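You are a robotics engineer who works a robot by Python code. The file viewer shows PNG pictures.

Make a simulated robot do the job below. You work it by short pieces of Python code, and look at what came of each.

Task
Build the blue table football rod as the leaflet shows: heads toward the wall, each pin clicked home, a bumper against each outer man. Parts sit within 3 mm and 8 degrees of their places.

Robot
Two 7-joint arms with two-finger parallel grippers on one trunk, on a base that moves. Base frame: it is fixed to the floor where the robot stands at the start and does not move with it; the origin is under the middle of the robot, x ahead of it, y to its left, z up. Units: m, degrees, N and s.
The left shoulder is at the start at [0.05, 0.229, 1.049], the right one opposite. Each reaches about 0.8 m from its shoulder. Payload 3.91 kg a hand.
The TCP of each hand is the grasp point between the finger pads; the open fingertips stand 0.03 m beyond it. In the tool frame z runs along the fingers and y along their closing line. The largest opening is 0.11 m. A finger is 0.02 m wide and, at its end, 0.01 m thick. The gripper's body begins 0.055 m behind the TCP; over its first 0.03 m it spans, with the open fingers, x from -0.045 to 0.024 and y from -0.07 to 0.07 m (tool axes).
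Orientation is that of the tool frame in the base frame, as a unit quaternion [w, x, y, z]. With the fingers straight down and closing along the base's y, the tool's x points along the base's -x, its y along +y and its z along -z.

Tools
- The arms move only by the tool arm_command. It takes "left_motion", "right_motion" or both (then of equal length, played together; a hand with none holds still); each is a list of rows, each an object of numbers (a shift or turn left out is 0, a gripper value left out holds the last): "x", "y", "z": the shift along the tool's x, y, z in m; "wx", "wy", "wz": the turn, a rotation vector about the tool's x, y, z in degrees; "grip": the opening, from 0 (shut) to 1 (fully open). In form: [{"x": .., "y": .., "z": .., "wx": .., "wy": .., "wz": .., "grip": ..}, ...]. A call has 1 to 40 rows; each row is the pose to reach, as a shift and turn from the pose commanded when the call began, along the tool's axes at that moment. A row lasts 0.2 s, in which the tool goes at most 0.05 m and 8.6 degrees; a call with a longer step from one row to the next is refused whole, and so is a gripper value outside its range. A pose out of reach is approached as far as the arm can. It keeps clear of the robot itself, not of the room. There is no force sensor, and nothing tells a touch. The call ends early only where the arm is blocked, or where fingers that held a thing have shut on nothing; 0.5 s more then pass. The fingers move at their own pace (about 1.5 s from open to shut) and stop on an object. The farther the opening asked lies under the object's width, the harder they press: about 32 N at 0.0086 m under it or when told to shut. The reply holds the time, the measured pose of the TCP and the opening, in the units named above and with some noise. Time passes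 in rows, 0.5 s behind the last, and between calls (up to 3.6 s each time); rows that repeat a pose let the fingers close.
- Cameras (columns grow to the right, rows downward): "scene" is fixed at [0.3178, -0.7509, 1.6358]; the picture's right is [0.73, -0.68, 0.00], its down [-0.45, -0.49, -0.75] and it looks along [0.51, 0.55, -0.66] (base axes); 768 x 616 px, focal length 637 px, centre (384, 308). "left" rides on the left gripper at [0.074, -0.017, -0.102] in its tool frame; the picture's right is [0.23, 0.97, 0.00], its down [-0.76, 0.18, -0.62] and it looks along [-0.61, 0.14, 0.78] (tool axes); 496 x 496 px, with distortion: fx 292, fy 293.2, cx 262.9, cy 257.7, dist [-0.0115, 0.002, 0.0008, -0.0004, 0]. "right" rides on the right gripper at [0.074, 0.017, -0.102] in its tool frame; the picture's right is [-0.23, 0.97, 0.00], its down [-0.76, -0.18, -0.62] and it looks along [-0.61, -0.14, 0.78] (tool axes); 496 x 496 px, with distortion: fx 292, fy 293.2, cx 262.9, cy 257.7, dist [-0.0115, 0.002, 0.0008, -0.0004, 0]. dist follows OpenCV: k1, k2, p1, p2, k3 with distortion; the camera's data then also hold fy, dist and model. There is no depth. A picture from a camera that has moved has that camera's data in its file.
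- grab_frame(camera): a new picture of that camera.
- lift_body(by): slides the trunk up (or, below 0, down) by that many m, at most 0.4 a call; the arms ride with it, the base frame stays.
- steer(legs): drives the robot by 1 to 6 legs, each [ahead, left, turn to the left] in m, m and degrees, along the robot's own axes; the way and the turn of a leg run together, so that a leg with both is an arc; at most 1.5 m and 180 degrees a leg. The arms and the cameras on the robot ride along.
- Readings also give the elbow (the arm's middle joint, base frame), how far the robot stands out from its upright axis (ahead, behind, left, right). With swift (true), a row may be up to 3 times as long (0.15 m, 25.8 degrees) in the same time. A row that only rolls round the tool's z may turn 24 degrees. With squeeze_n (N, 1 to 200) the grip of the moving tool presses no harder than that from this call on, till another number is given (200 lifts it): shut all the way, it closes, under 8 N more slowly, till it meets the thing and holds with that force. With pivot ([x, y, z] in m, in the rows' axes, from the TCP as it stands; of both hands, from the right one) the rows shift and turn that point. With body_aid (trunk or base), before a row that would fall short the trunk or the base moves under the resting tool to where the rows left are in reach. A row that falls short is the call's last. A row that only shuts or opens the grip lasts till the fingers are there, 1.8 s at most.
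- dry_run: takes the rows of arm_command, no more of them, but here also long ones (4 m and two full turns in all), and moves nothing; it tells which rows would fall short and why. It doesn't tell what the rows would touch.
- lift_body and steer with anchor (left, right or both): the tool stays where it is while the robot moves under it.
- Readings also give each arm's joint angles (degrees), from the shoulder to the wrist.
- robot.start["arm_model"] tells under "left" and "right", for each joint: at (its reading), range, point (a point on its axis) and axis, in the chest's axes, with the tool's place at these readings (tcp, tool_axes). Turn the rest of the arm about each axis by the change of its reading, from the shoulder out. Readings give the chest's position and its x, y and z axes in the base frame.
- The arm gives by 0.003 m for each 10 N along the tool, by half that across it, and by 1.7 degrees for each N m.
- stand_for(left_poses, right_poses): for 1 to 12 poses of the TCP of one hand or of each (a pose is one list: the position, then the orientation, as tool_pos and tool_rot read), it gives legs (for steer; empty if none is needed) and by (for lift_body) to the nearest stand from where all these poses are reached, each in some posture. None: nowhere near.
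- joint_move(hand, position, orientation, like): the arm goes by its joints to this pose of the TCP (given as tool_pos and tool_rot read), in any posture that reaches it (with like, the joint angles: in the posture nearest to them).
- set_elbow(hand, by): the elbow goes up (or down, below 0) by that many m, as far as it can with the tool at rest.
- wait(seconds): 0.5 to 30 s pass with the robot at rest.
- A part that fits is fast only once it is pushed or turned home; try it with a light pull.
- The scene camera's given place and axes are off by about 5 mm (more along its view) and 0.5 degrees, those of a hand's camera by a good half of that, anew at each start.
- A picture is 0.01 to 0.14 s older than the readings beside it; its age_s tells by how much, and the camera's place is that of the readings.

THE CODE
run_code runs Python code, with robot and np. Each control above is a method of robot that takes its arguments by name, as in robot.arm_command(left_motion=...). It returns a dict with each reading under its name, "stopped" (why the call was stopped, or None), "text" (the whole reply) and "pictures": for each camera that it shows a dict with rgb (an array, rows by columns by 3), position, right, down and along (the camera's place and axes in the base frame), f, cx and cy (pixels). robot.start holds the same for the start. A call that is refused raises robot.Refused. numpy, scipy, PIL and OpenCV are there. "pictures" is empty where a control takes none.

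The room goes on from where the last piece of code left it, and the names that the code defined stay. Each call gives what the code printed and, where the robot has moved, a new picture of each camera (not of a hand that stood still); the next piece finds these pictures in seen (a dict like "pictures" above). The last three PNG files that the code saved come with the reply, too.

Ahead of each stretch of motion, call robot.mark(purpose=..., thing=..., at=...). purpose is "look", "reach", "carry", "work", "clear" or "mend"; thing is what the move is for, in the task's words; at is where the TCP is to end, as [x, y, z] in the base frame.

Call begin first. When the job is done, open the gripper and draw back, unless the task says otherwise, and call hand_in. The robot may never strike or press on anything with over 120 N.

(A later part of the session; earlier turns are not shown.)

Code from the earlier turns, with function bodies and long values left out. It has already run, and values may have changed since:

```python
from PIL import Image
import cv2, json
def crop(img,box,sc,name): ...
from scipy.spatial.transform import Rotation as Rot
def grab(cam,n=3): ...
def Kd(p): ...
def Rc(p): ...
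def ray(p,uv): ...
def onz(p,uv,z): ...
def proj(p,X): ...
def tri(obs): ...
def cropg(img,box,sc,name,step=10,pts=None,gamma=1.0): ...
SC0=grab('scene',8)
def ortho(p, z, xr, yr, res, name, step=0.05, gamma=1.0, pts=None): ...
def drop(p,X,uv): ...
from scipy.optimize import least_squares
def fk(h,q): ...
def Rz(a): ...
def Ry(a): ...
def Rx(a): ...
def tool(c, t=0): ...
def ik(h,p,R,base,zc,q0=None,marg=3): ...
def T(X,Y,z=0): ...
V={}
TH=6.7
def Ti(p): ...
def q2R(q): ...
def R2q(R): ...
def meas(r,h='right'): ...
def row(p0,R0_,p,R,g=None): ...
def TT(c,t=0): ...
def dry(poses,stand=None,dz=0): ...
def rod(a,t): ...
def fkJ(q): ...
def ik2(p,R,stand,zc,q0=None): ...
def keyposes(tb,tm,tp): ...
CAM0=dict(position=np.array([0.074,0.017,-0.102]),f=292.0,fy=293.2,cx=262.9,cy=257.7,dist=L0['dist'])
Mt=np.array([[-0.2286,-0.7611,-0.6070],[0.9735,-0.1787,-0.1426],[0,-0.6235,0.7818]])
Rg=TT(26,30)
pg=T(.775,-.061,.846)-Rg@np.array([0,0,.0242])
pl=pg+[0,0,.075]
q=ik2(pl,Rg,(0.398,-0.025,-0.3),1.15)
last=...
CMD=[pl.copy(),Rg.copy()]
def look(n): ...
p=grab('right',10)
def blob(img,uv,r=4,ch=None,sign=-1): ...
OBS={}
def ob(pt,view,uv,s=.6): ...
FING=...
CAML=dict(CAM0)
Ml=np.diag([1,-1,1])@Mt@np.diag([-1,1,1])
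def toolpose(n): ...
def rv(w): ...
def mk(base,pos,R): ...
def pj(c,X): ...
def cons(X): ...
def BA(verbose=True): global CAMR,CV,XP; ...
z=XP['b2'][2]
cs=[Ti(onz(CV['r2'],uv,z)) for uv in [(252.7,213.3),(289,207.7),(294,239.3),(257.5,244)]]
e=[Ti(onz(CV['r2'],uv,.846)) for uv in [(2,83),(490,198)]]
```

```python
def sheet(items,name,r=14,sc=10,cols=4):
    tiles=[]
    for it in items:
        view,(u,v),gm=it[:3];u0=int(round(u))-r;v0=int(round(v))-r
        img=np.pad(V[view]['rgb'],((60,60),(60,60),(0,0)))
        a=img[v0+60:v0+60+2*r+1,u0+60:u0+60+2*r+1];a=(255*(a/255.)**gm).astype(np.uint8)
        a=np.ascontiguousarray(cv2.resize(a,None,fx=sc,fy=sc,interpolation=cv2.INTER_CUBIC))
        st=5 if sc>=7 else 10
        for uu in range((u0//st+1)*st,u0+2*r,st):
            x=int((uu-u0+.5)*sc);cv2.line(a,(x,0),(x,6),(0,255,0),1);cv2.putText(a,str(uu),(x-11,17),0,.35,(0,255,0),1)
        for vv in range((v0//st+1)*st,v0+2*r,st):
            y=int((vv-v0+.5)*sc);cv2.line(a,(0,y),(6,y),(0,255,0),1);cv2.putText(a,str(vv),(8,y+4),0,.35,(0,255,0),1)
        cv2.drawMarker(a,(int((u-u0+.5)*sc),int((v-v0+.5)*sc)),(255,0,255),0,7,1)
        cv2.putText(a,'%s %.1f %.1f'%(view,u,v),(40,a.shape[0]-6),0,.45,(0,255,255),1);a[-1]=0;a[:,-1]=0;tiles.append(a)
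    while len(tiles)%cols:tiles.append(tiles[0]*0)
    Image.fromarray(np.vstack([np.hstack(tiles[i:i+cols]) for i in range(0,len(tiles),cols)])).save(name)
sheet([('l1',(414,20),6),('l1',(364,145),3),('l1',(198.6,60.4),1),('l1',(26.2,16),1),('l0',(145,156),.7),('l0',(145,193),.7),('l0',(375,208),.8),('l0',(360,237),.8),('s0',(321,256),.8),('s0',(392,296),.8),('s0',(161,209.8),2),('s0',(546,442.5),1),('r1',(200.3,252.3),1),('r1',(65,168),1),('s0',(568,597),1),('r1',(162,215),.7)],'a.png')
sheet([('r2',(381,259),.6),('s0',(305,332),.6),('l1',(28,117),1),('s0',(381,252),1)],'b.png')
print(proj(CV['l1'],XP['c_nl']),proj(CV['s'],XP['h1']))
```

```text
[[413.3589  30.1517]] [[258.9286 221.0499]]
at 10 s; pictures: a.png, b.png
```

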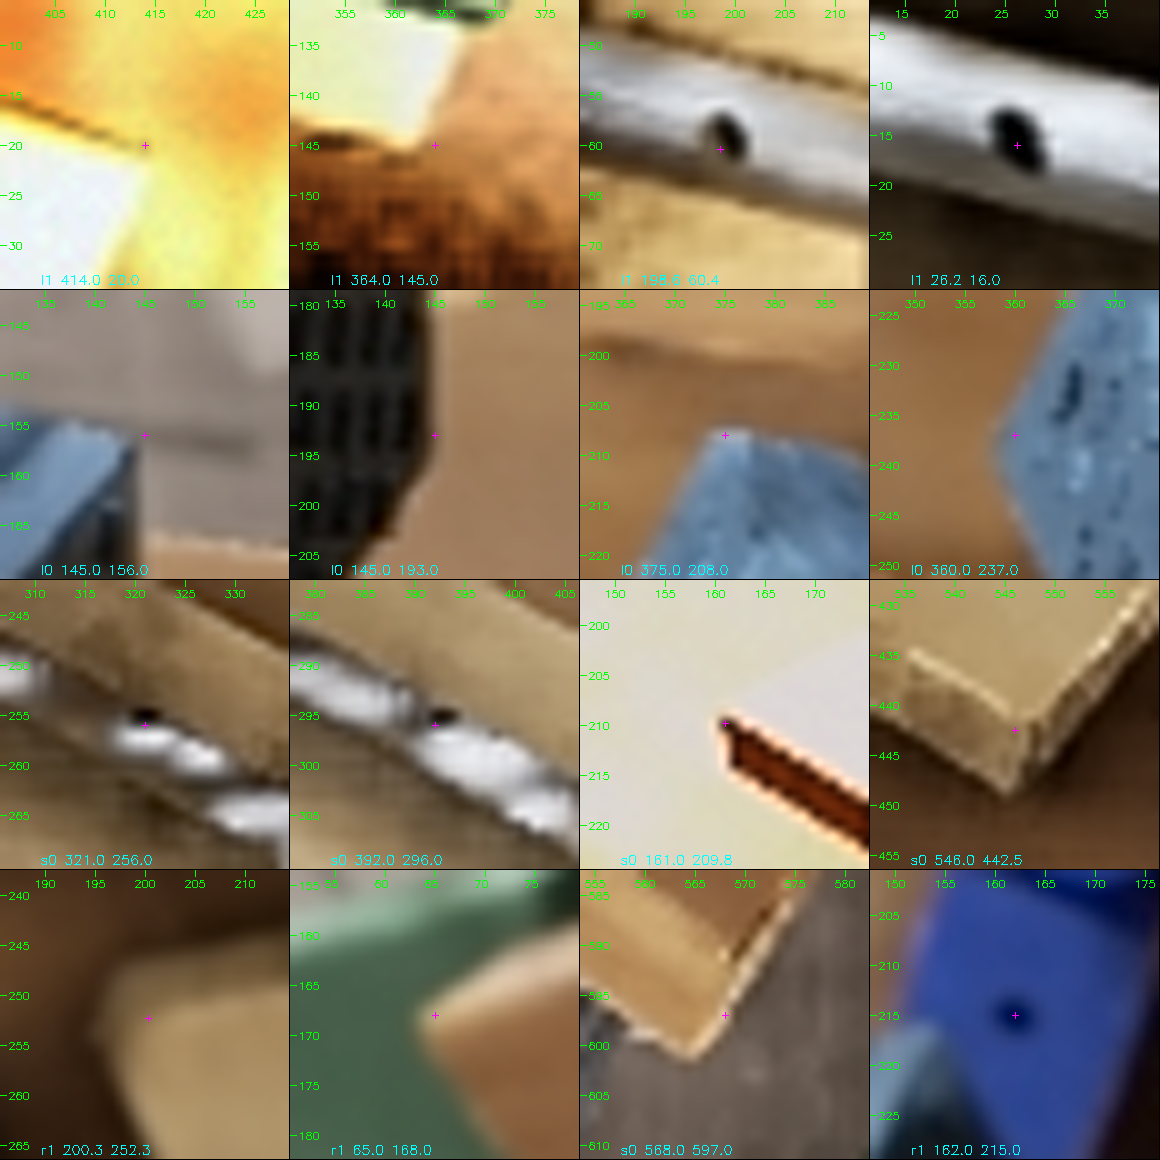

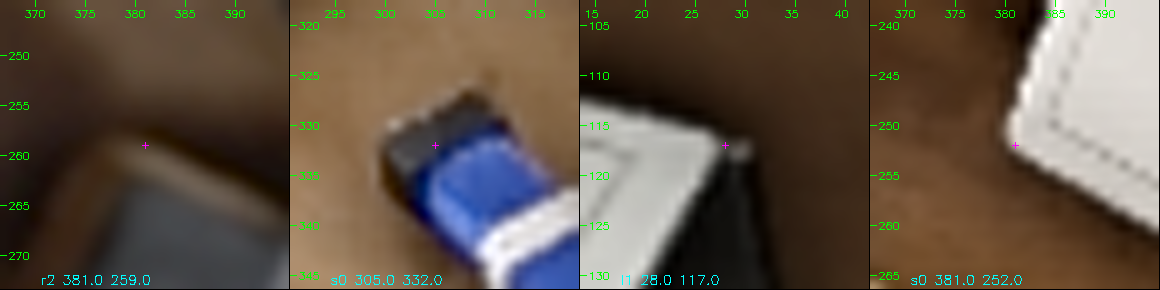

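```python
ob('c_nl','l1',(414.8,22));ob('h1','l1',(198.8,59.3),.5);ob('h2','l1',(26.4,15.4),.5);ob('h2','s0',(321,255.3),.6);ob('h3','s0',(392.7,295.4),.6)
ob('c_nr','s0',(546.8,442),.7);ob('c_nr','r1',(198.8,252.3),.7);ob('tc','r1',(63.3,169.7),.8);ob('tc','s0',(568.8,593),1)
ob('lf','l1',(20.5,118),1);ob('lf','s0',(384.2,249.8),.7)
FINGL=[((0.01,-0.055,0.03),(144.6,156.5)),((-0.01,-0.055,0.03),(144.8,195)),((0.01,0.055,0.03),(373.3,206.8)),((-0.01,0.055,0.03),(357.3,237.8))]
print(proj(CAML,[a for a,_ in FINGL]))
def BA(verbose=True,show=None):
    global CV,XP,CAMR
    views=sorted({v for _,v in OBS if v[0]!='s'});pts=sorted({p for p,_ in OBS});TP={v:toolpose(v) for v in views}
    X0=[]
    for p in pts:
        o=[(V[v],OBS[(q,v)][0]) for q,v in OBS if q==p]
        X0.append(onz(*o[0],.87))
    X0=np.array(X0);Rs,Rr,Rl=Rc(SC0),Rc(CAM0),Rc(CAML);nv=len(views)
    def un(x):
        C={'s':mk(SC0,SC0['position']+Rs@x[:3]/1e3,Rs@rv(x[3:6]))}
        M={'r':mk(CAM0,CAM0['position']+x[6:9]/1e3,Rr@rv(x[9:12])),'l':mk(CAML,CAML['position']+x[12:15]/1e3,Rl@rv(x[15:18]))}
        for i,v in enumerate(views):
            d=x[18+6*i:24+6*i];Rt=rv(d[3:])@TP[v][1];pt=TP[v][0]+d[:3]/1e3;m_=M[v[0]]
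            C[v]=mk(V[v],pt+Rt@m_['position'],Rt@m_['R']);C[v]['tool']=(pt,Rt)
        return C,M,dict(zip(pts,X0+x[18+6*nv:].reshape(-1,3)/1e3))
    sg=np.r_[[4,4,7,.4,.4,.4],[2,2,2.5,.25,.25,.25]*2,np.concatenate([np.array([.8]*3+[.12]*3)/np.sqrt(TP[v][2]) for v in views])]
    def f(x):
        C,M,X=un(x);r=[x[:18+6*nv]/sg]
        r+= [(pj(C['s' if v[0]=='s' else v],X[p])[0]-uv)/s_ for (p,v),(uv,s_) in OBS.items()]
        for k,F in(('r',FING),('l',FINGL)): r.append(((pj(M[k],np.array([a for a,_ in F]))-[b for _,b in F])/.8).ravel())
        r.append(cons(X,C))
        return np.concatenate(r)
    r=least_squares(f,np.zeros(18+6*nv+3*len(pts)),loss='soft_l1',f_scale=2);C,M,X=un(r.x);CV=C;XP=X;CAMR=M['r']
    sd=np.sqrt(np.diag(np.linalg.pinv(r.jac.T@r.jac)))
    if verbose:
        print('cost',round(r.cost,1),len(r.fun)-len(r.x),'scene',r.x[:6].round(2),'right',r.x[6:12].round(2),sd[6:12].round(2),'left',r.x[12:18].round(2))
        for i,p in enumerate(pts):
            if show is None or p in show: print(p,Ti(X[p]),sd[18+6*nv+3*i:21+6*nv+3*i].round(1),' '.join('%s:%.1f'%(v,np.linalg.norm(pj(C['s' if v[0]=='s' else v],X[p])[0]-OBS[(q,v)][0])) for q,v in OBS if q==p))
EQ=[('m1','m2',0,.3),('m3','m2',0,.3),('mr','m2',0,.3),('b1','m2',-15,1),('b2','m2',-15,1),('c_nl','c_nr',0,.5),('h1','h2',0,.3),('h3','h2',0,.3),('k1','k2',0,.3),('tc','m2',-28,1.5)]
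def cons(X,C): return [((X[a][2]-X[b][2])*1e3-d)/s_ for a,b,d,s_ in EQ]
BA()
```

```text
[[152.8321 171.3249]
 [152.7769 208.2418]
 [368.9677 217.925 ]
 [353.1148 247.923 ]]
cost 16.2 39 scene [ 0.3   0.17  2.6   0.29 -0.35 -0.2 ] right [-0.93  1.29 -1.05 -0.12  0.02  0.19] [0.56 0.59 0.58 0.19 0.18 0.14] left [-7.86  2.66  3.57 -0.15 -0.05 -0.1 ]
b1 [ 0.6952 -0.0815  0.8607] [1.2 1.4 1.6] s0:0.2 l0:0.5
b2 [ 0.7674 -0.0645  0.8606] [0.7 0.7 1.8] s0:0.2 r2:0.1
c_nl [0.8175 0.3904 0.8615] [1.5 1.4 1.7] s0:0.4 l0:0.5 l1:0.4
c_nr [ 0.8228 -0.5839  0.8614] [2.1 1.6 1.7] r1:0.6 s0:0.4
h1 [0.9066 0.1558 0.8879] [1.3 1.2 1.7] l1:0.0
h2 [ 0.9076 -0.0286  0.8879] [1.3 1.5 1.7] l1:0.1 s0:0.3
h3 [ 0.9061 -0.2137  0.8879] [2.  2.1 1.7] s0:0.0
k1 [0.8768 0.1948 0.8999] [1.3 1.4 1.8] s0:0.2 l1:0.3
k2 [0.935  0.1956 0.8999] [1.5 1.5 1.8] s0:0.2 l1:0.3
lf [ 1.032  -0.084   0.8587] [1.8 1.8 2.2] l1:0.1 s0:0.0
m1 [ 0.7395 -0.2132  0.8756] [1.1 1.3 1.7] s0:0.2 r1:0.1
m2 [ 0.7058 -0.3829  0.8756] [1.1 1.  1.7] s0:0.2 r1:0.2
m3 [ 0.7379 -0.6031  0.8756] [1.5 1.5 1.7] s0:0.0 r1:0.0
mr [ 0.9104 -0.6321  0.8756] [2.3 1.7 1.7] s0:0.1 r1:0.1
tc [ 0.6522 -0.7181  0.847 ] [1.8 2.3 2. ] r1:0.6 s0:1.1
at 10 s; pictures: none, as the robot has not moved
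```

```python
from scipy.spatial.transform import Slerp
def lerp(a,b,s): return (a[0]+(b[0]-a[0])*s, a[1]@Rot.from_rotvec(Rot.from_matrix(a[1].T@b[1]).as_rotvec()*s).as_matrix())
def dist(a,b): return max(np.linalg.norm(a[0]-b[0]),np.degrees(Rot.from_matrix(a[1].T@b[1]).magnitude())*.05/8.6)
def plan(wps,v=.045,acc=.014,vend=.004,rad=.04,start=None):
    W=[tuple(start or CMD)]+[(np.array(p,float),R) for p,R in wps];D=[W[0]];cur=W[0]
    for i in range(1,len(W)):
        if i<len(W)-1:
            d0,d1=dist(W[i-1],W[i]),dist(W[i],W[i+1]);a=lerp(W[i],W[i-1],min(.45,rad/d0));b=lerp(W[i],W[i+1],min(.45,rad/d1))
            D+=[lerp(cur,a,s) for s in np.linspace(0,1,12)[1:]]+[lerp(lerp(a,W[i],s),lerp(W[i],b,s),s) for s in np.linspace(0,1,12)[1:]];cur=b
        else: D+=[lerp(cur,W[i],s) for s in np.linspace(0,1,12)[1:]]
    S=np.r_[0,np.cumsum([dist(a,b) for a,b in zip(D,D[1:])])];Ltot=S[-1]
    for n in range(1,400):
        k=np.arange(n);stp=np.minimum(v,np.minimum(acc*(k+.7),vend+acc*.7*(n-1-k)))
        if stp.sum()>=Ltot:break
    out=[]
    for s in np.cumsum(stp*Ltot/stp.sum()):
        j=min(max(np.searchsorted(S,s),1),len(D)-1);out.append(lerp(D[j-1],D[j],(s-S[j-1])/max(S[j]-S[j-1],1e-12)))
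    out[-1]=W[-1];return out
GR=[1.0]
def run(poses,grips=None,check=True,**kw):
    global last
    grips=grips or {};rows=[row(CMD[0],CMD[1],p,R,grips.get(i)) for i,(p,R) in enumerate(poses)]
    assert len(rows)<=40,len(rows)
    if check:
        t=robot.dry_run(right_motion=rows)['text']
        if 'short' in t and 'would fall short' in t: raise RuntimeError(t)
    last=robot.arm_command(right_motion=rows,**kw)
    CMD[0],CMD[1]=poses[-1][0].copy(),poses[-1][1].copy()
    mp,mR=meas(last)
    print(len(rows),'rows; stopped',last['stopped'],'| at',Ti(mp),'err',(Ti(mp-CMD[0])*1e3).round(1),np.degrees(Ti(Rot.from_matrix(mR@CMD[1].T).as_rotvec())).round(2),'gap',last['right_finger_gap'],'q',last['right_joint angles'],'chest',last['chest position'][2])
    if last['stopped']: print(last['text']); raise RuntimeError('stopped')
def go(wps,g=None,gend=None,**kw):
    ak={k:kw.pop(k) for k in list(kw) if k in('squeeze_n','check')}
    ps=plan(wps,**kw);gr={}
    if g is not None: gr[0]=g/.11
    if gend is not None: ps.append(ps[-1]);ps.append(ps[-1]);gr[len(ps)-1]=gend/.11
    run(ps,gr,**ak)
Rg=TT(23.4,30);OB=np.array([0,0,.0245])
pg=T(.7674,-.0645,.8606)-Rg@OB
ps=plan([(pg,Rg)],v=.02,acc=.008,vend=.003)
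print(robot.dry_run(right_motion=[row(*CMD,p,R) for p,R in ps])['text'])
robot.mark(purpose='reach',thing='first bumper',at=pg.tolist())
go([(pg,Rg)],g=.045,gend=0,v=.02,acc=.008,vend=.003)
look('r3')
cropg(V['r3']['rgb'],(200,160,340,290),7,'a.png',10,gamma=.45)
```

```text
every row is in reach
8 rows; stopped None | at [ 0.7575 -0.0697  0.8825] err [ 1.4 -0.3  0.7] [-0.25  0.22 -0.17] gap 0.0256 q [78.6, 31.6, -102.7, 131.8, -139.7, 78.5, 83.9] chest 1.149
r3 meas -cmd [ 1.4 -0.3  0.7] [-0.25  0.22 -0.17]
r3 camtool -cmd [-0.5 -0.9  1. ] [-0.24  0.04 -0.19]
at 12 s; pictures: scene, right, a.png
```

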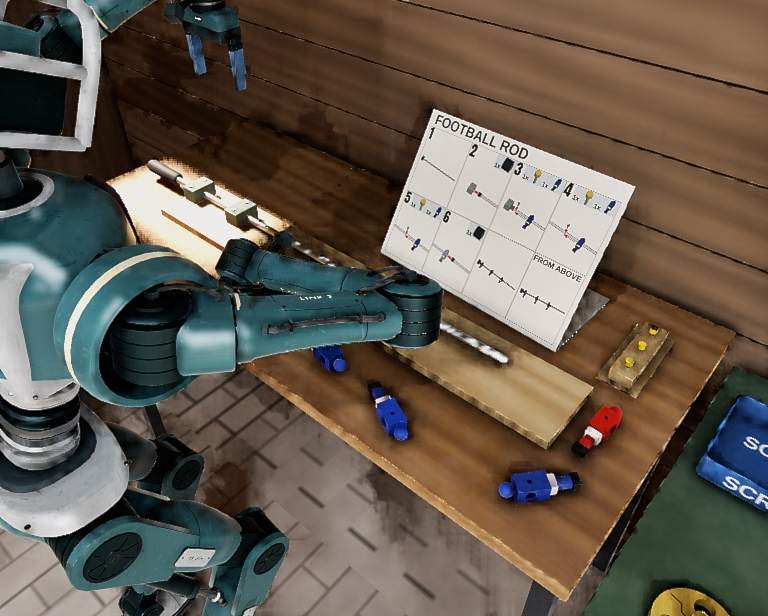

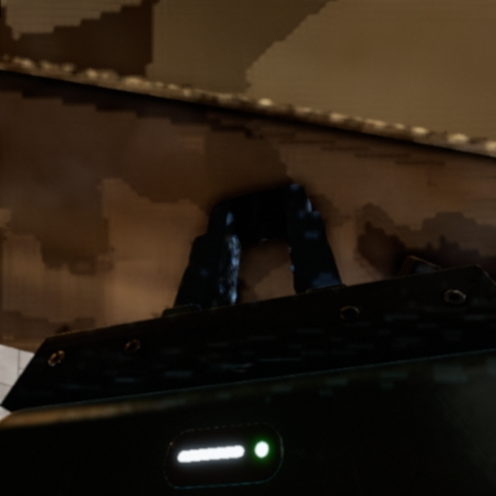

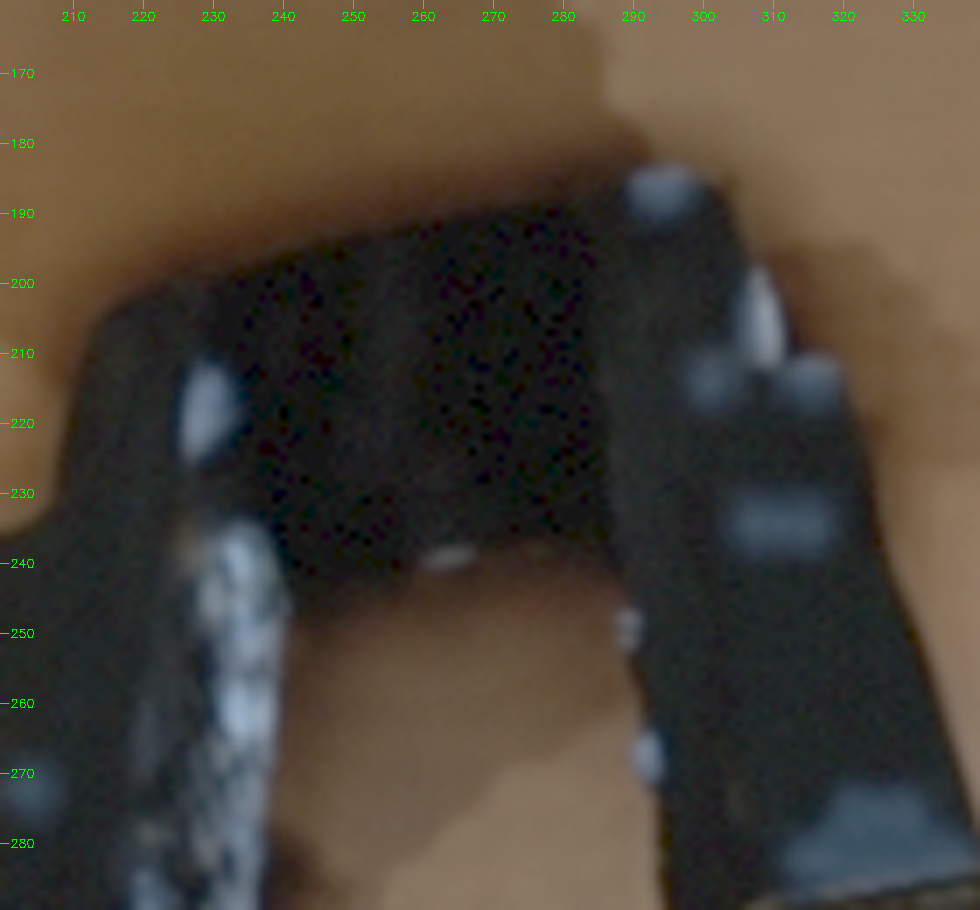

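```python
X,e=tri([(CV['r1'],(285,284.6)),(CV['s'],(506.5,360))]);print(Ti(X),e)
Rb=TT(90,30)
def bp(X,Y,z,R=None):
    R=Rb if R is None else R
    return (T(X,Y,z)-R@OB,R)
zgrasp=CMD[0][2]
robot.mark(purpose='carry',thing='first bumper',at=bp(.906,-.475,.8815)[0].tolist())
go([bp(.775,-.075,.94,TT(30,30)),bp(.85,-.40,.95,TT(82,30))])
look('r4')
cropg(V['r4']['rgb'],(0,0,496,400),2,'a.png',20,gamma=.6)
```

```text
[ 0.9034 -0.4583  0.8862] [array([0.2, 0.6]), array([-0.3,  0.6])]
13 rows; stopped None | at [ 0.8486 -0.413   0.9717] err [ 0.3 -0.9  0.5] [-0.22  0.31 -0.05] gap 0.0256 q [90.4, 76.2, -92.9, 88.6, -61.2, 78.2, -73.4] chest 1.1494
r4 meas -cmd [ 0.3 -0.9  0.5] [-0.22  0.31 -0.05]
r4 camtool -cmd [ 0.4 -1.1  0.8] [-0.14  0.16 -0.01]
at 15 s; pictures: scene, right, a.png
```

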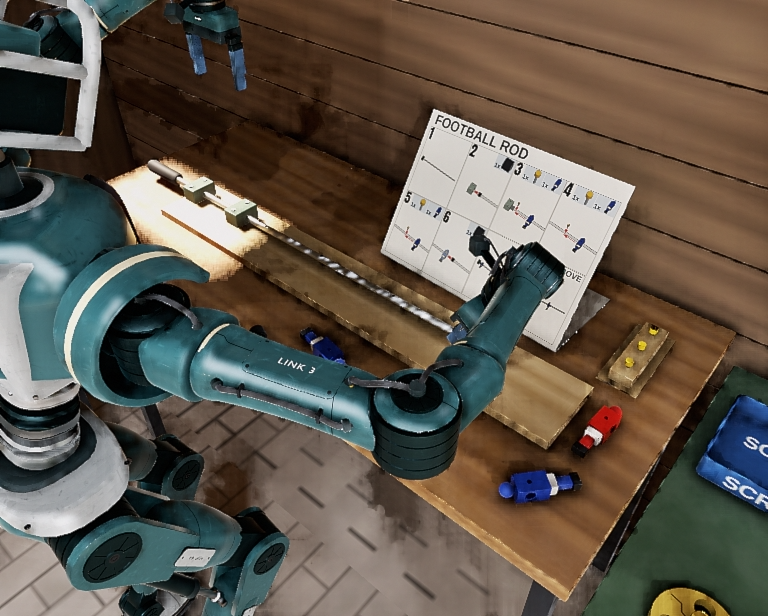

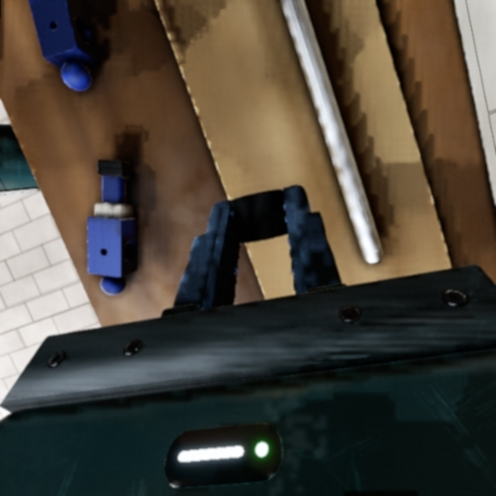

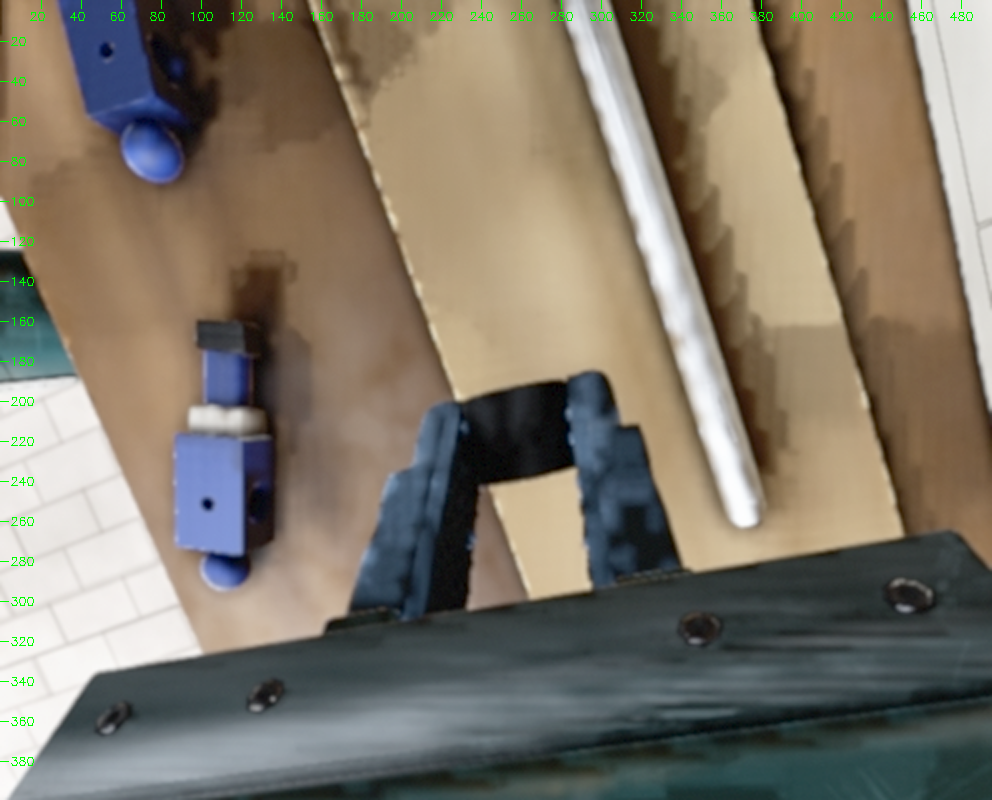

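```python
for pt,uv,r in [('m1',(53,24),7),('m2',(103,251),5)]:
    b=blob(V['r4']['rgb'],uv,r);print(b);ob(pt,'r4',b,.4)
BA()
cropg(V['r4']['rgb'],(330,195,410,275),11,'a.png',5,gamma=.9)
ortho(CV['r4'],.882,(.86,1.04),(-.38,-.12),.00025,'b.png',.02)
cropg(V['r4']['rgb'],(200,160,340,290),7,'c.png',10,gamma=.5)
```

```text
(np.float64(52.76), np.float64(24.95))
(np.float64(103.41), np.float64(251.6))
cost 16.6 43 scene [ 0.42  0.13  1.06  0.26 -0.34 -0.21] right [-1.04  1.45 -1.11 -0.08 -0.05  0.16] [0.48 0.5  0.55 0.15 0.13 0.13] left [-7.97  2.63  3.59 -0.12 -0.03 -0.1 ]
b1 [ 0.6952 -0.0816  0.8598] [1.2 1.4 1.2] s0:0.3 l0:0.4
b2 [ 0.7674 -0.0643  0.8596] [0.7 0.7 1.3] s0:0.2 r2:0.1
c_nl [0.8174 0.3907 0.8609] [1.4 1.4 1.5] s0:0.4 l0:0.6 l1:0.4
c_nr [ 0.8231 -0.5847  0.8608] [1.8 1.2 1.5] r1:0.6 s0:0.5
h1 [0.9066 0.1558 0.8875] [1.3 1.2 1.6] l1:0.0
h2 [ 0.9076 -0.0288  0.8875] [1.3 1.4 1.6] l1:0.1 s0:0.3
h3 [ 0.9062 -0.2141  0.8875] [2.  2.  1.6] s0:0.0
k1 [0.8767 0.1948 0.8994] [1.3 1.4 1.7] s0:0.2 l1:0.3
k2 [0.935  0.1956 0.8994] [1.4 1.5 1.7] s0:0.2 l1:0.3
lf [ 1.0322 -0.0842  0.8582] [1.8 1.7 2. ] l1:0.0 s0:0.0
m1 [ 0.74   -0.213   0.8745] [0.7 1.  1. ] s0:0.2 r1:0.1 r4:0.1
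m2 [ 0.706  -0.3831  0.8745] [0.6 0.6 1. ] s0:0.3 r1:0.1 r4:0.0
m3 [ 0.7383 -0.6039  0.8745] [1.  0.9 1. ] s0:0.0 r1:0.0
mr [ 0.9112 -0.633   0.8746] [1.5 1.1 1. ] s0:0.1 r1:0.1
tc [ 0.6523 -0.7193  0.846 ] [1.4 1.5 1.6] r1:0.6 s0:1.1
at 15 s; pictures: a.png, b.png, c.png
```

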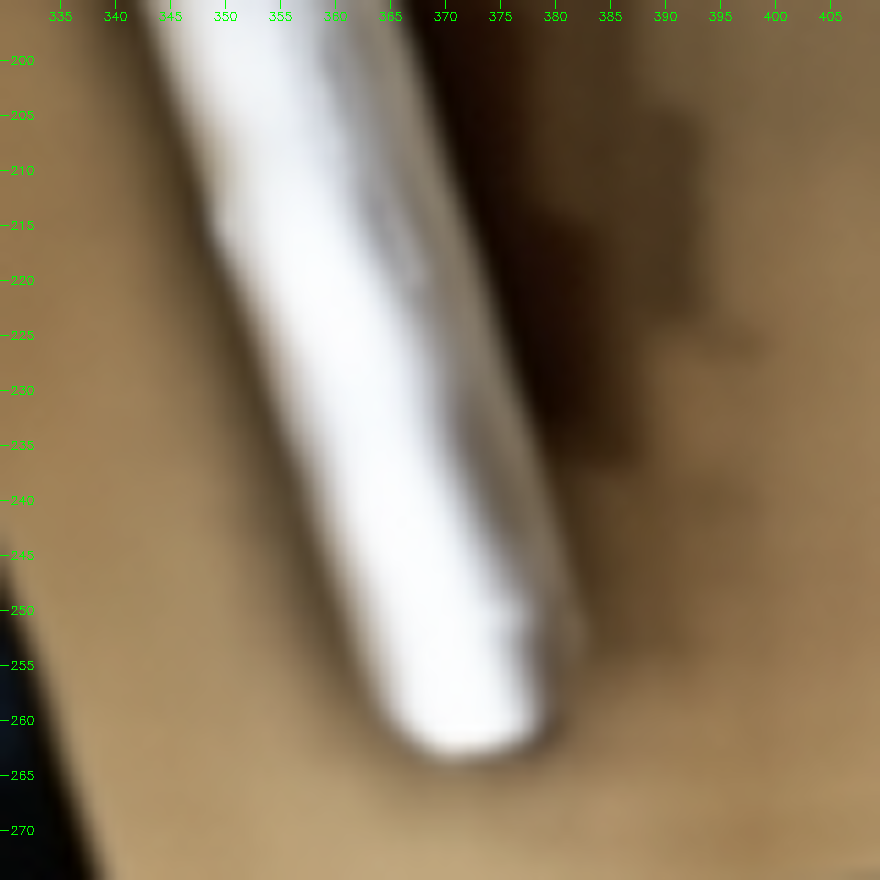

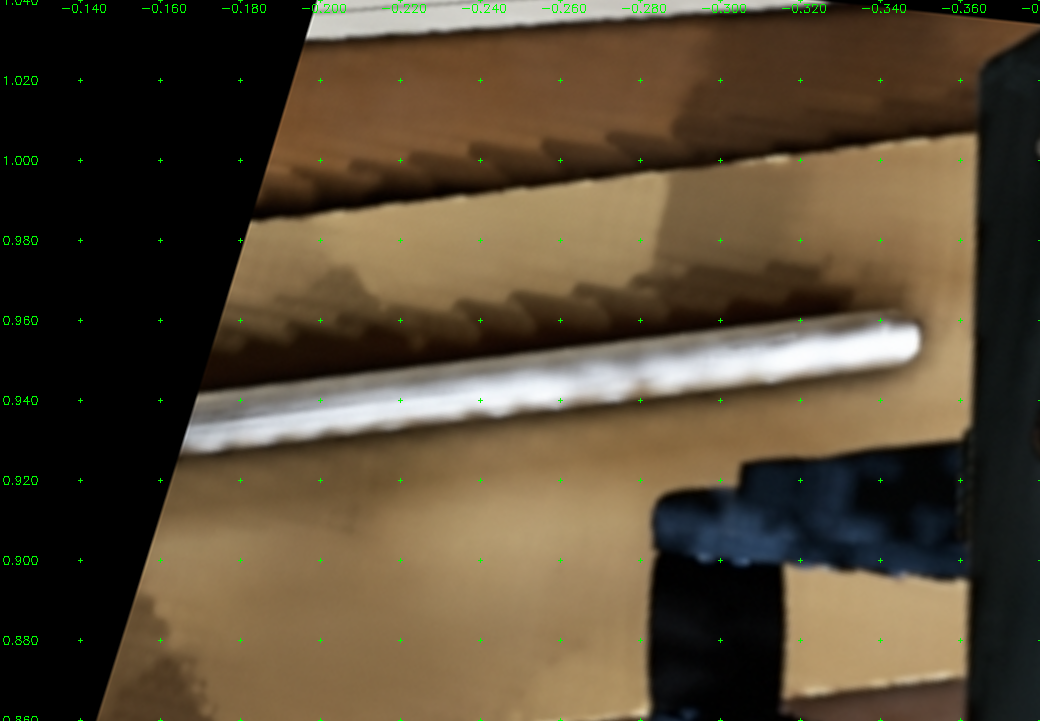

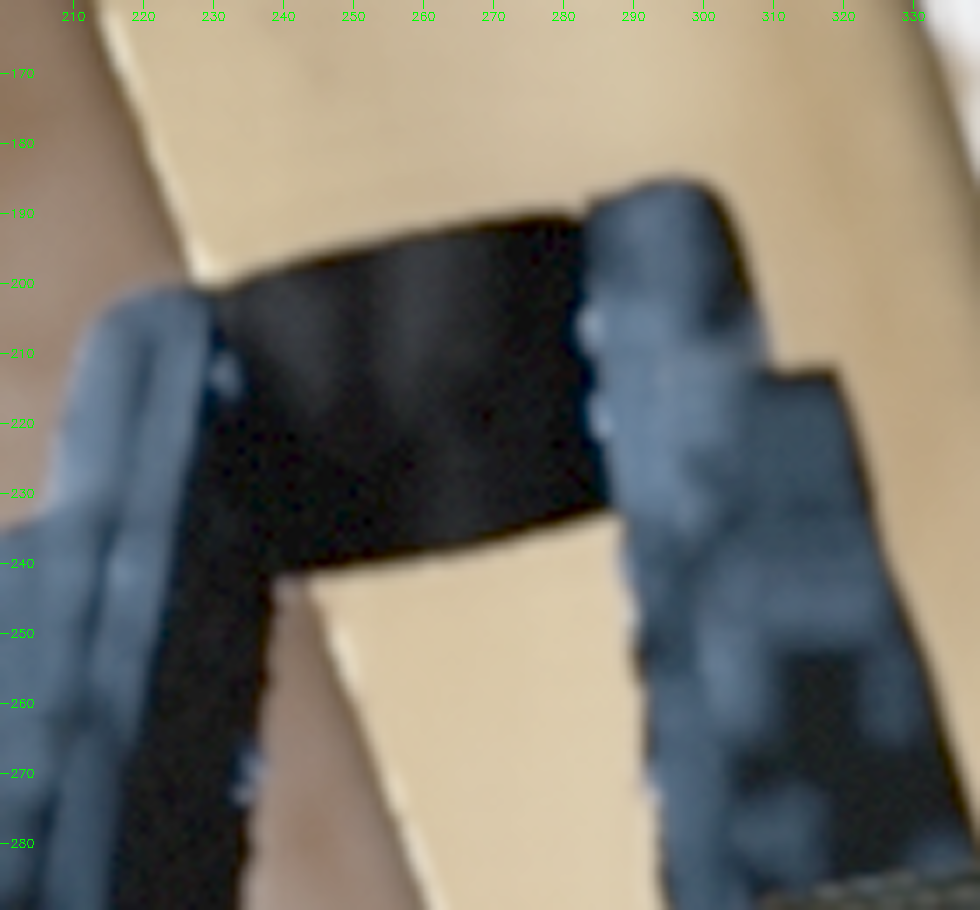

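```python
def samp(c,Pw):
    uv=pj(c,Pw.reshape(-1,3)).astype(np.float32).reshape(*Pw.shape[:-1],2)
    return cv2.remap(c['rgb'],uv[...,0],uv[...,1],cv2.INTER_CUBIC)
def orthoT(c,z,xr,yr,res,name=None,step=.01,gamma=1,pts=None):
    xs=np.arange(xr[1],xr[0]+1e-9,-res);ys=np.arange(yr[1],yr[0]+1e-9,-res);Y,X=np.meshgrid(ys,xs)
    a=samp(c,np.stack([X,Y,X*0+z],-1)@Rz(TH).T);a=(255*(a/255.)**gamma).astype(np.uint8)
    for xx in np.arange(np.ceil(xr[0]/step)*step,xr[1],step):
        r=int(round((xr[1]-xx)/res)); cv2.putText(a,'%.0f'%(xx*1e3),(2,r+4),0,0.4,(0,255,0),1)
        for yy in np.arange(np.ceil(yr[0]/step)*step,yr[1],step): cv2.drawMarker(a,(int(round((yr[1]-yy)/res)),r),(0,255,0),0,4,1)
    for yy in np.arange(np.ceil(yr[0]/step)*step,yr[1],step): cv2.putText(a,'%.0f'%(yy*1e3),(int(round((yr[1]-yy)/res))-14,12),0,0.4,(0,255,0),1)
    if pts is not None:
        for q in pts: cv2.circle(a,(int(round((yr[1]-q[1])/res)),int(round((xr[1]-q[0])/res))),1,(255,0,255),-1)
    if name:Image.fromarray(a).save(name)
    return a
tl=[orthoT(CV[v],.881,(.89,.925),yr,.0002) for v,yr in [('r4',(-.47,-.27)),('r1',(-.47,-.27)),('s',(-.47,-.27)),('l1',(-.0,.2)),('r2',(-.25,-.05))]]
Image.fromarray(np.vstack(tl)).save('a.png')
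for v in('r4','r1','s','l1','r2'):
    c=Ti(CV[v]['position']);print(v,c,(0.907-c[0])/(c[2]-.881))
```

```text
r4 [ 0.869  -0.4038  1.0976] 0.17562659632575858
r1 [ 0.5667 -0.4152  1.2354] 0.9602295130328672
s [ 0.2288 -0.7827  1.635 ] 0.899434611340059
l1 [0.8593 0.2216 1.2912] 0.1162644699963953
r2 [ 0.7828 -0.0765  1.0681] 0.6634652501750959
at 15 s; pictures: a.png
```

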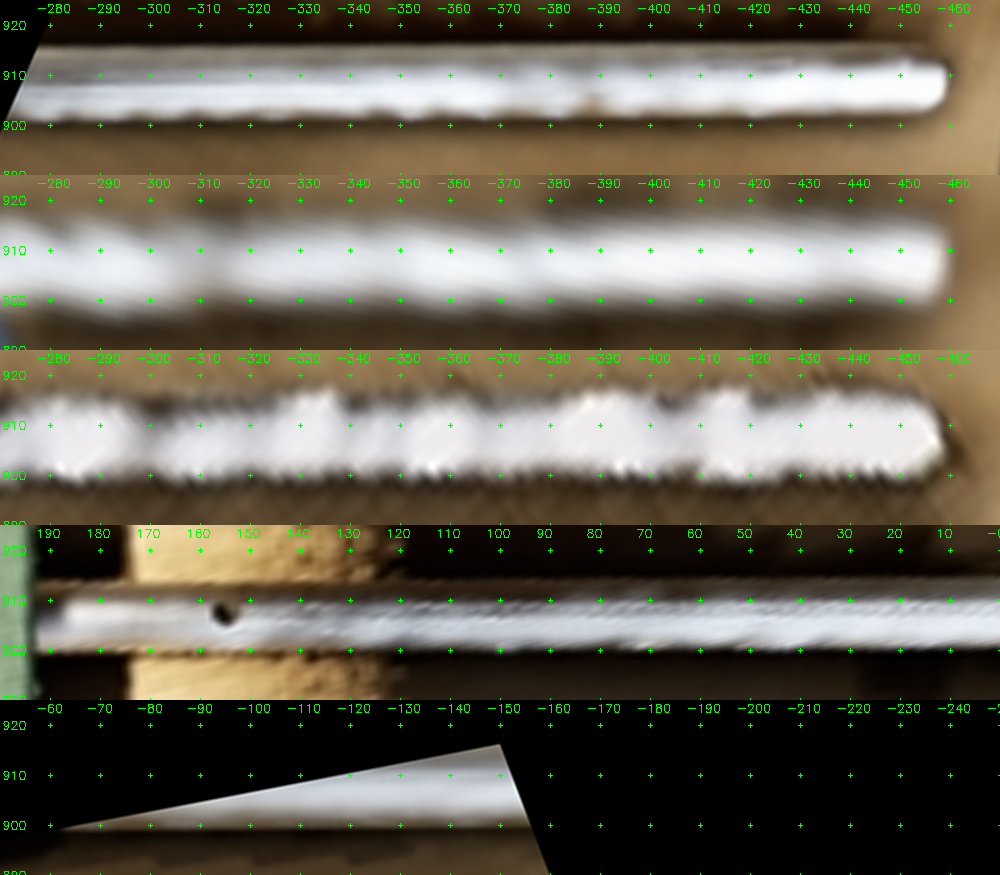

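```python
go([bp(.9085,-.482,.915),bp(.9085,-.478,.8813)],v=.03,acc=.01,vend=.003,rad=.03)
look('r5');V['s5']=grab('scene',6)
def cam(n):
    p,R,_=toolpose(n);c=mk(V[n],p+R@CAMR['position'],R@CAMR['R']);c['tool']=(p,R);return c
def scam(n): c=dict(CV['s']);c['rgb']=V[n]['rgb'];return c
orthoT(cam('r5'),.8802,(.875,.945),(-.50,-.38),.0001,'a.png',gamma=.6)
cropg(V['s5']['rgb'],(470,320,560,400),10,'b.png',5,gamma=.6)
```

```text
9 rows; stopped None | at [ 0.9082 -0.4908  0.9012] err [-0.3 -0.6 -1.3] [-0.11  0.05  0.03] gap 0.0256 q [80.8, 58.4, -92.0, 47.5, -57.6, 86.6, -105.1] chest 1.1494
r5 meas -cmd [-0.3 -0.6 -1.3] [-0.11  0.05  0.03]
r5 camtool -cmd [ 0.1  1.1 -0.6] [-0.1   0.01  0.18]
at 17 s; pictures: scene, right, a.png, b.png
```

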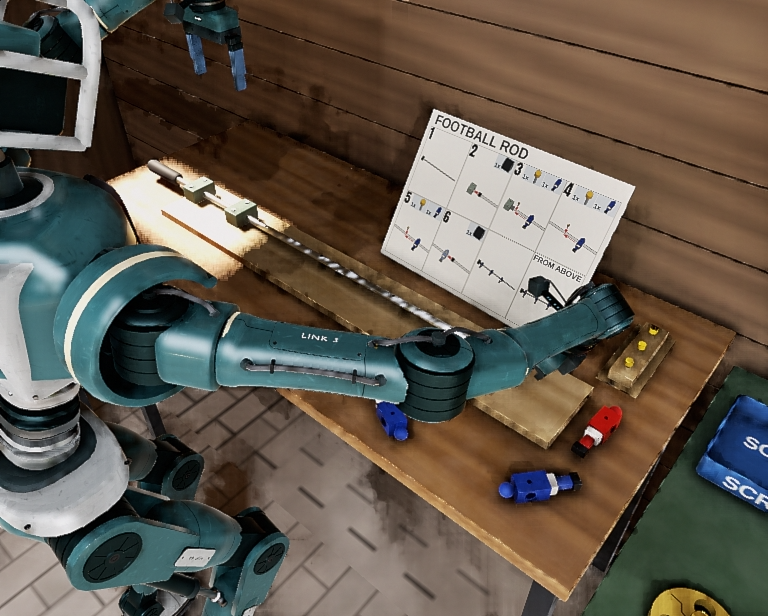

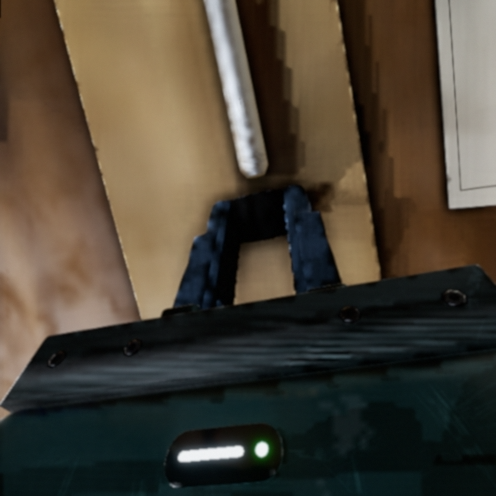

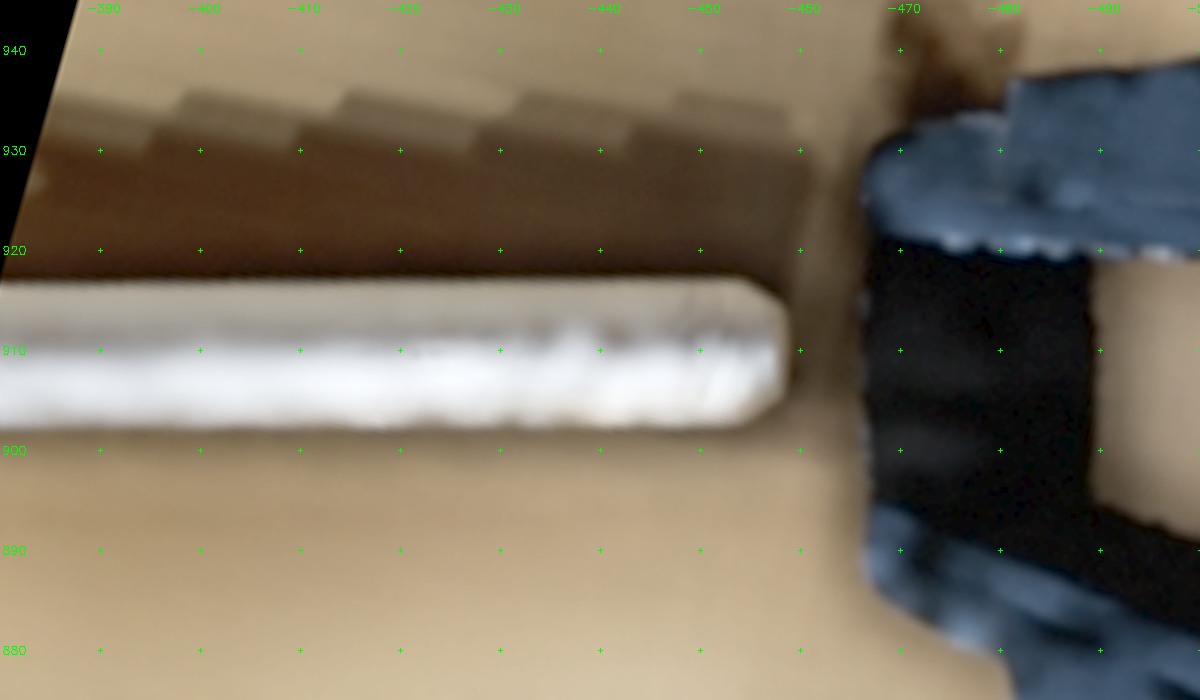

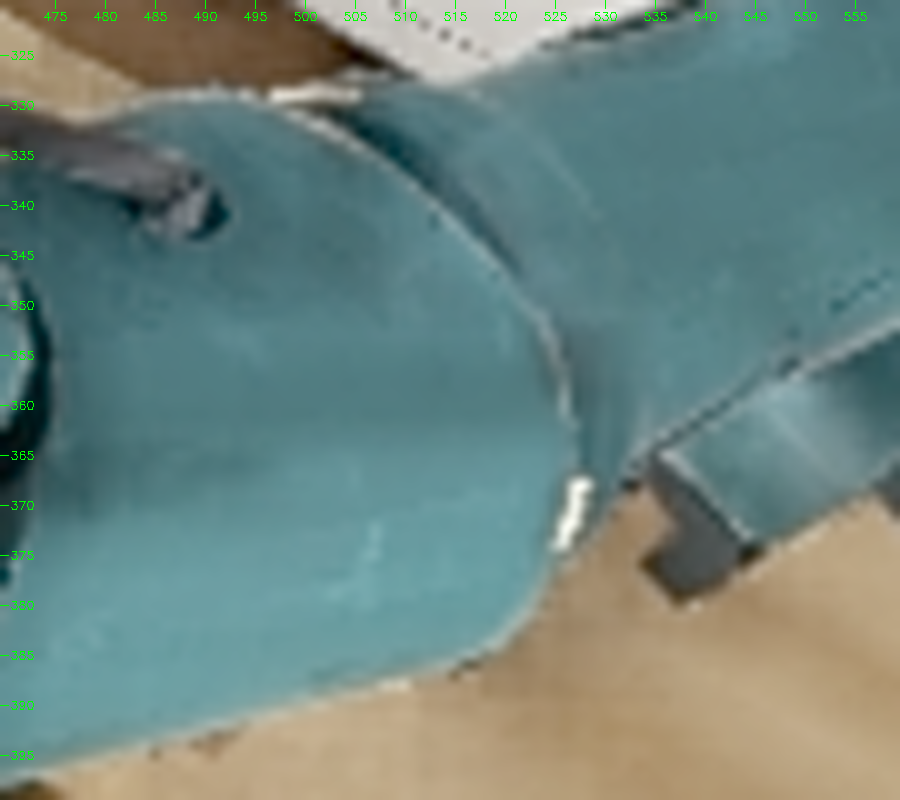

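```python
robot.mark(purpose='work',thing='first bumper',at=bp(.907,.182,.882)[0].tolist())
go([bp(.9095,-.472,.882),bp(.9093,-.435,.882)],v=.006,acc=.004,vend=.004,rad=.002)
look('r6')
orthoT(cam('r6'),.8802,(.875,.945),(-.48,-.36),.0001,'a.png',gamma=.6)
```

```text
9 rows; stopped None | at [ 0.9107 -0.4485  0.902 ] err [ 1.4 -1.3 -1.2] [-0.28  0.2   0.14] gap 0.0256 q [82.3, 60.0, -94.3, 58.4, -57.6, 81.4, -97.2] chest 1.15
r6 meas -cmd [ 1.4 -1.3 -1.2] [-0.28  0.2   0.14]
r6 camtool -cmd [ 0.2 -2.  -0.8] [-0.41  0.23  0.13]
at 19 s; pictures: scene, right, a.png
```

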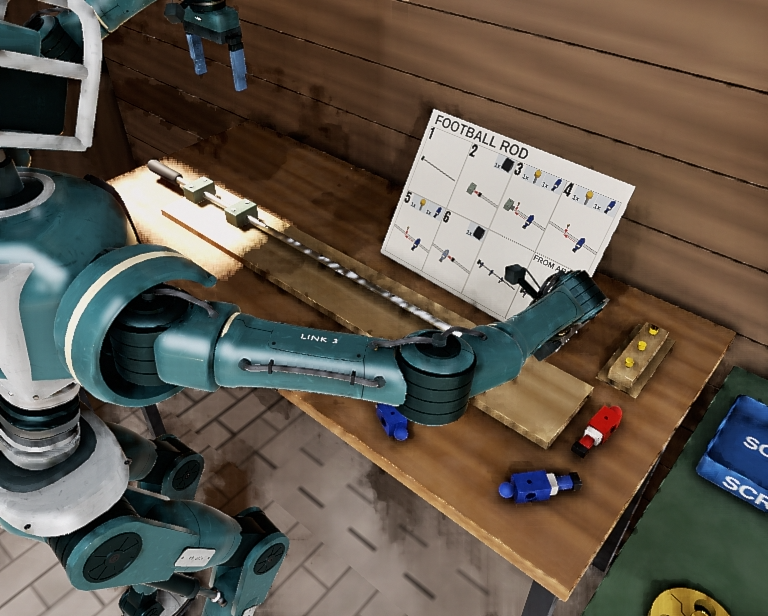

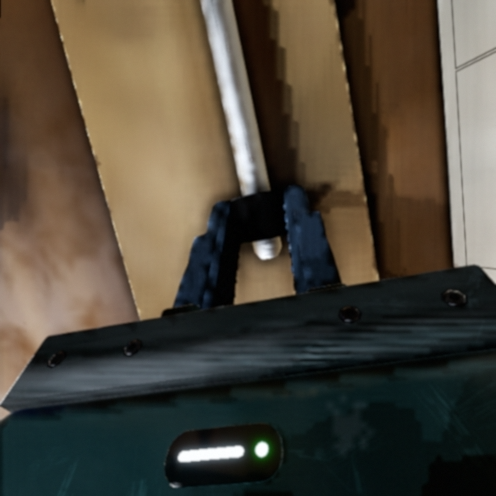

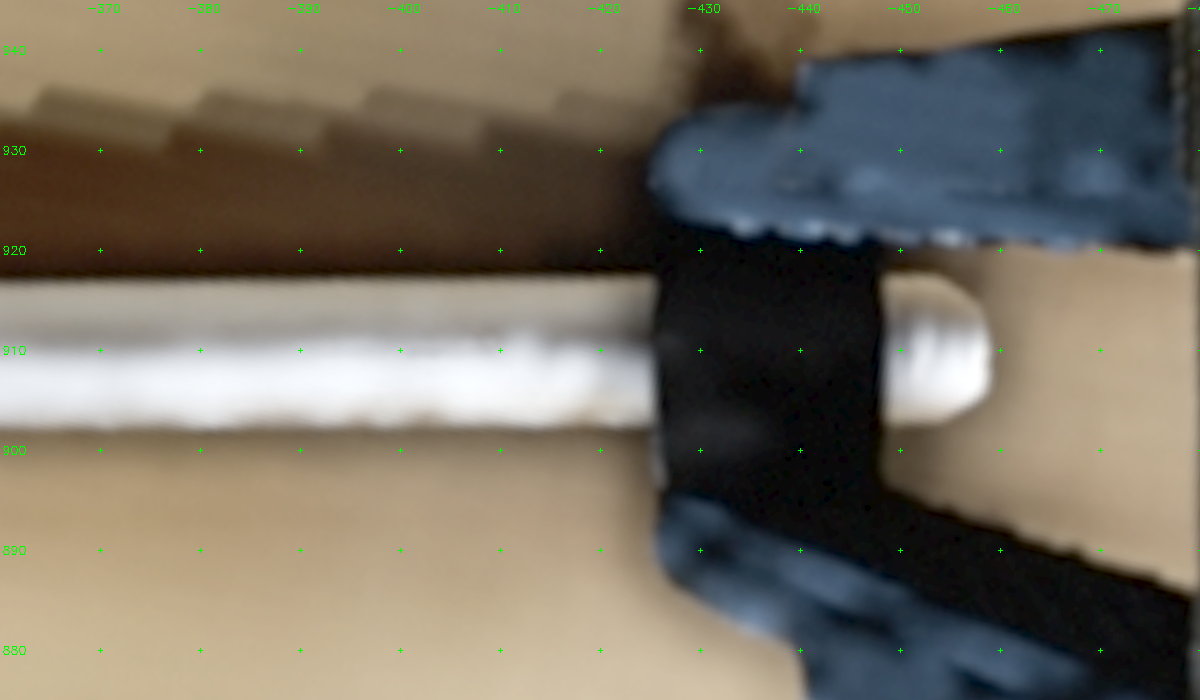

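```python
go([bp(.9076,-.065,.8815)],v=.02,acc=.006,vend=.006)
look('r7')
orthoT(cam('r7'),.8802,(.875,.945),(-.11,.01),.0001,'a.png',gamma=.6)
```

```text
22 rows; stopped None | at [ 0.9076 -0.0773  0.9028] err [-0.  -0.1  0.1] [-0.28  0.2   0.14] gap 0.0256 q [86.3, 31.1, -99.5, 85.2, -71.5, 55.5, -44.1] chest 1.1506
r7 meas -cmd [-0.  -0.1  0.1] [-0.28  0.2   0.14]
r7 camtool -cmd [ 0.1 -0.8  0.1] [-0.22  0.18  0.08]
at 24 s; pictures: scene, right, a.png
```

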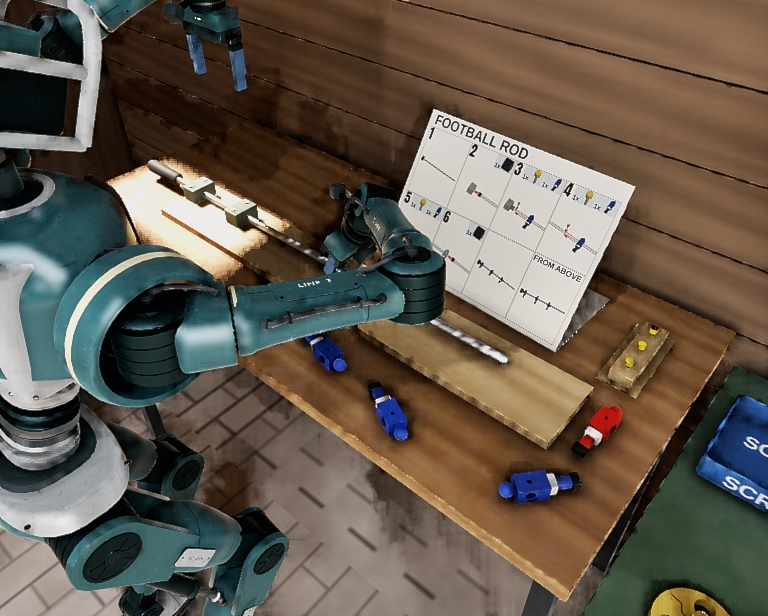

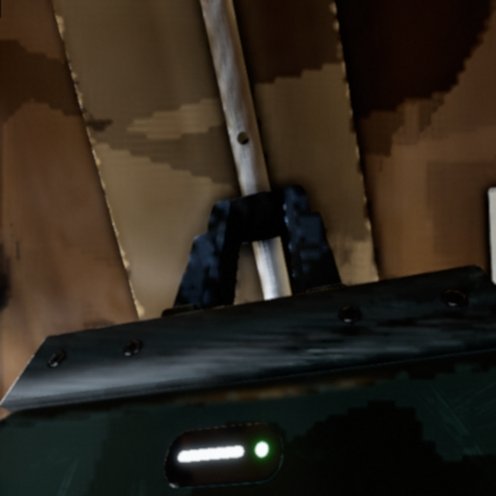

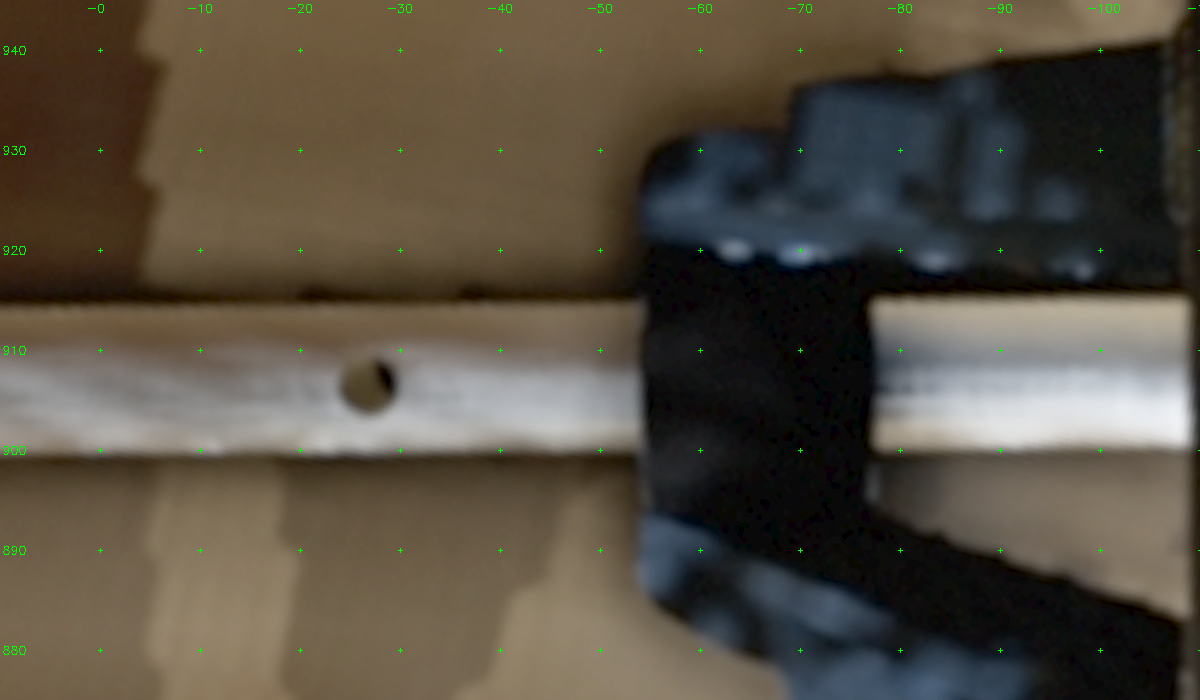

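```python
go([bp(.9064,.130,.8815)],v=.02,acc=.006,vend=.006)
look('r8')
orthoT(cam('r8'),.8875,(.865,.945),(.10,.22),.0001,'a.png',gamma=.6)
```

```text
13 rows; stopped None | at [0.9069 0.1179 0.9017] err [ 0.5  0.1 -1. ] [-0.2  -0.02  0.01] gap 0.0256 q [85.1, -0.9, -99.3, 62.1, -73.8, 53.6, -33.6] chest 1.1507
r8 meas -cmd [ 0.5  0.1 -1. ] [-0.2  -0.02  0.01]
r8 camtool -cmd [ 0.9 -0.  -1.6] [-0.11 -0.14  0.09]
at 27 s; pictures: scene, right, a.png
```

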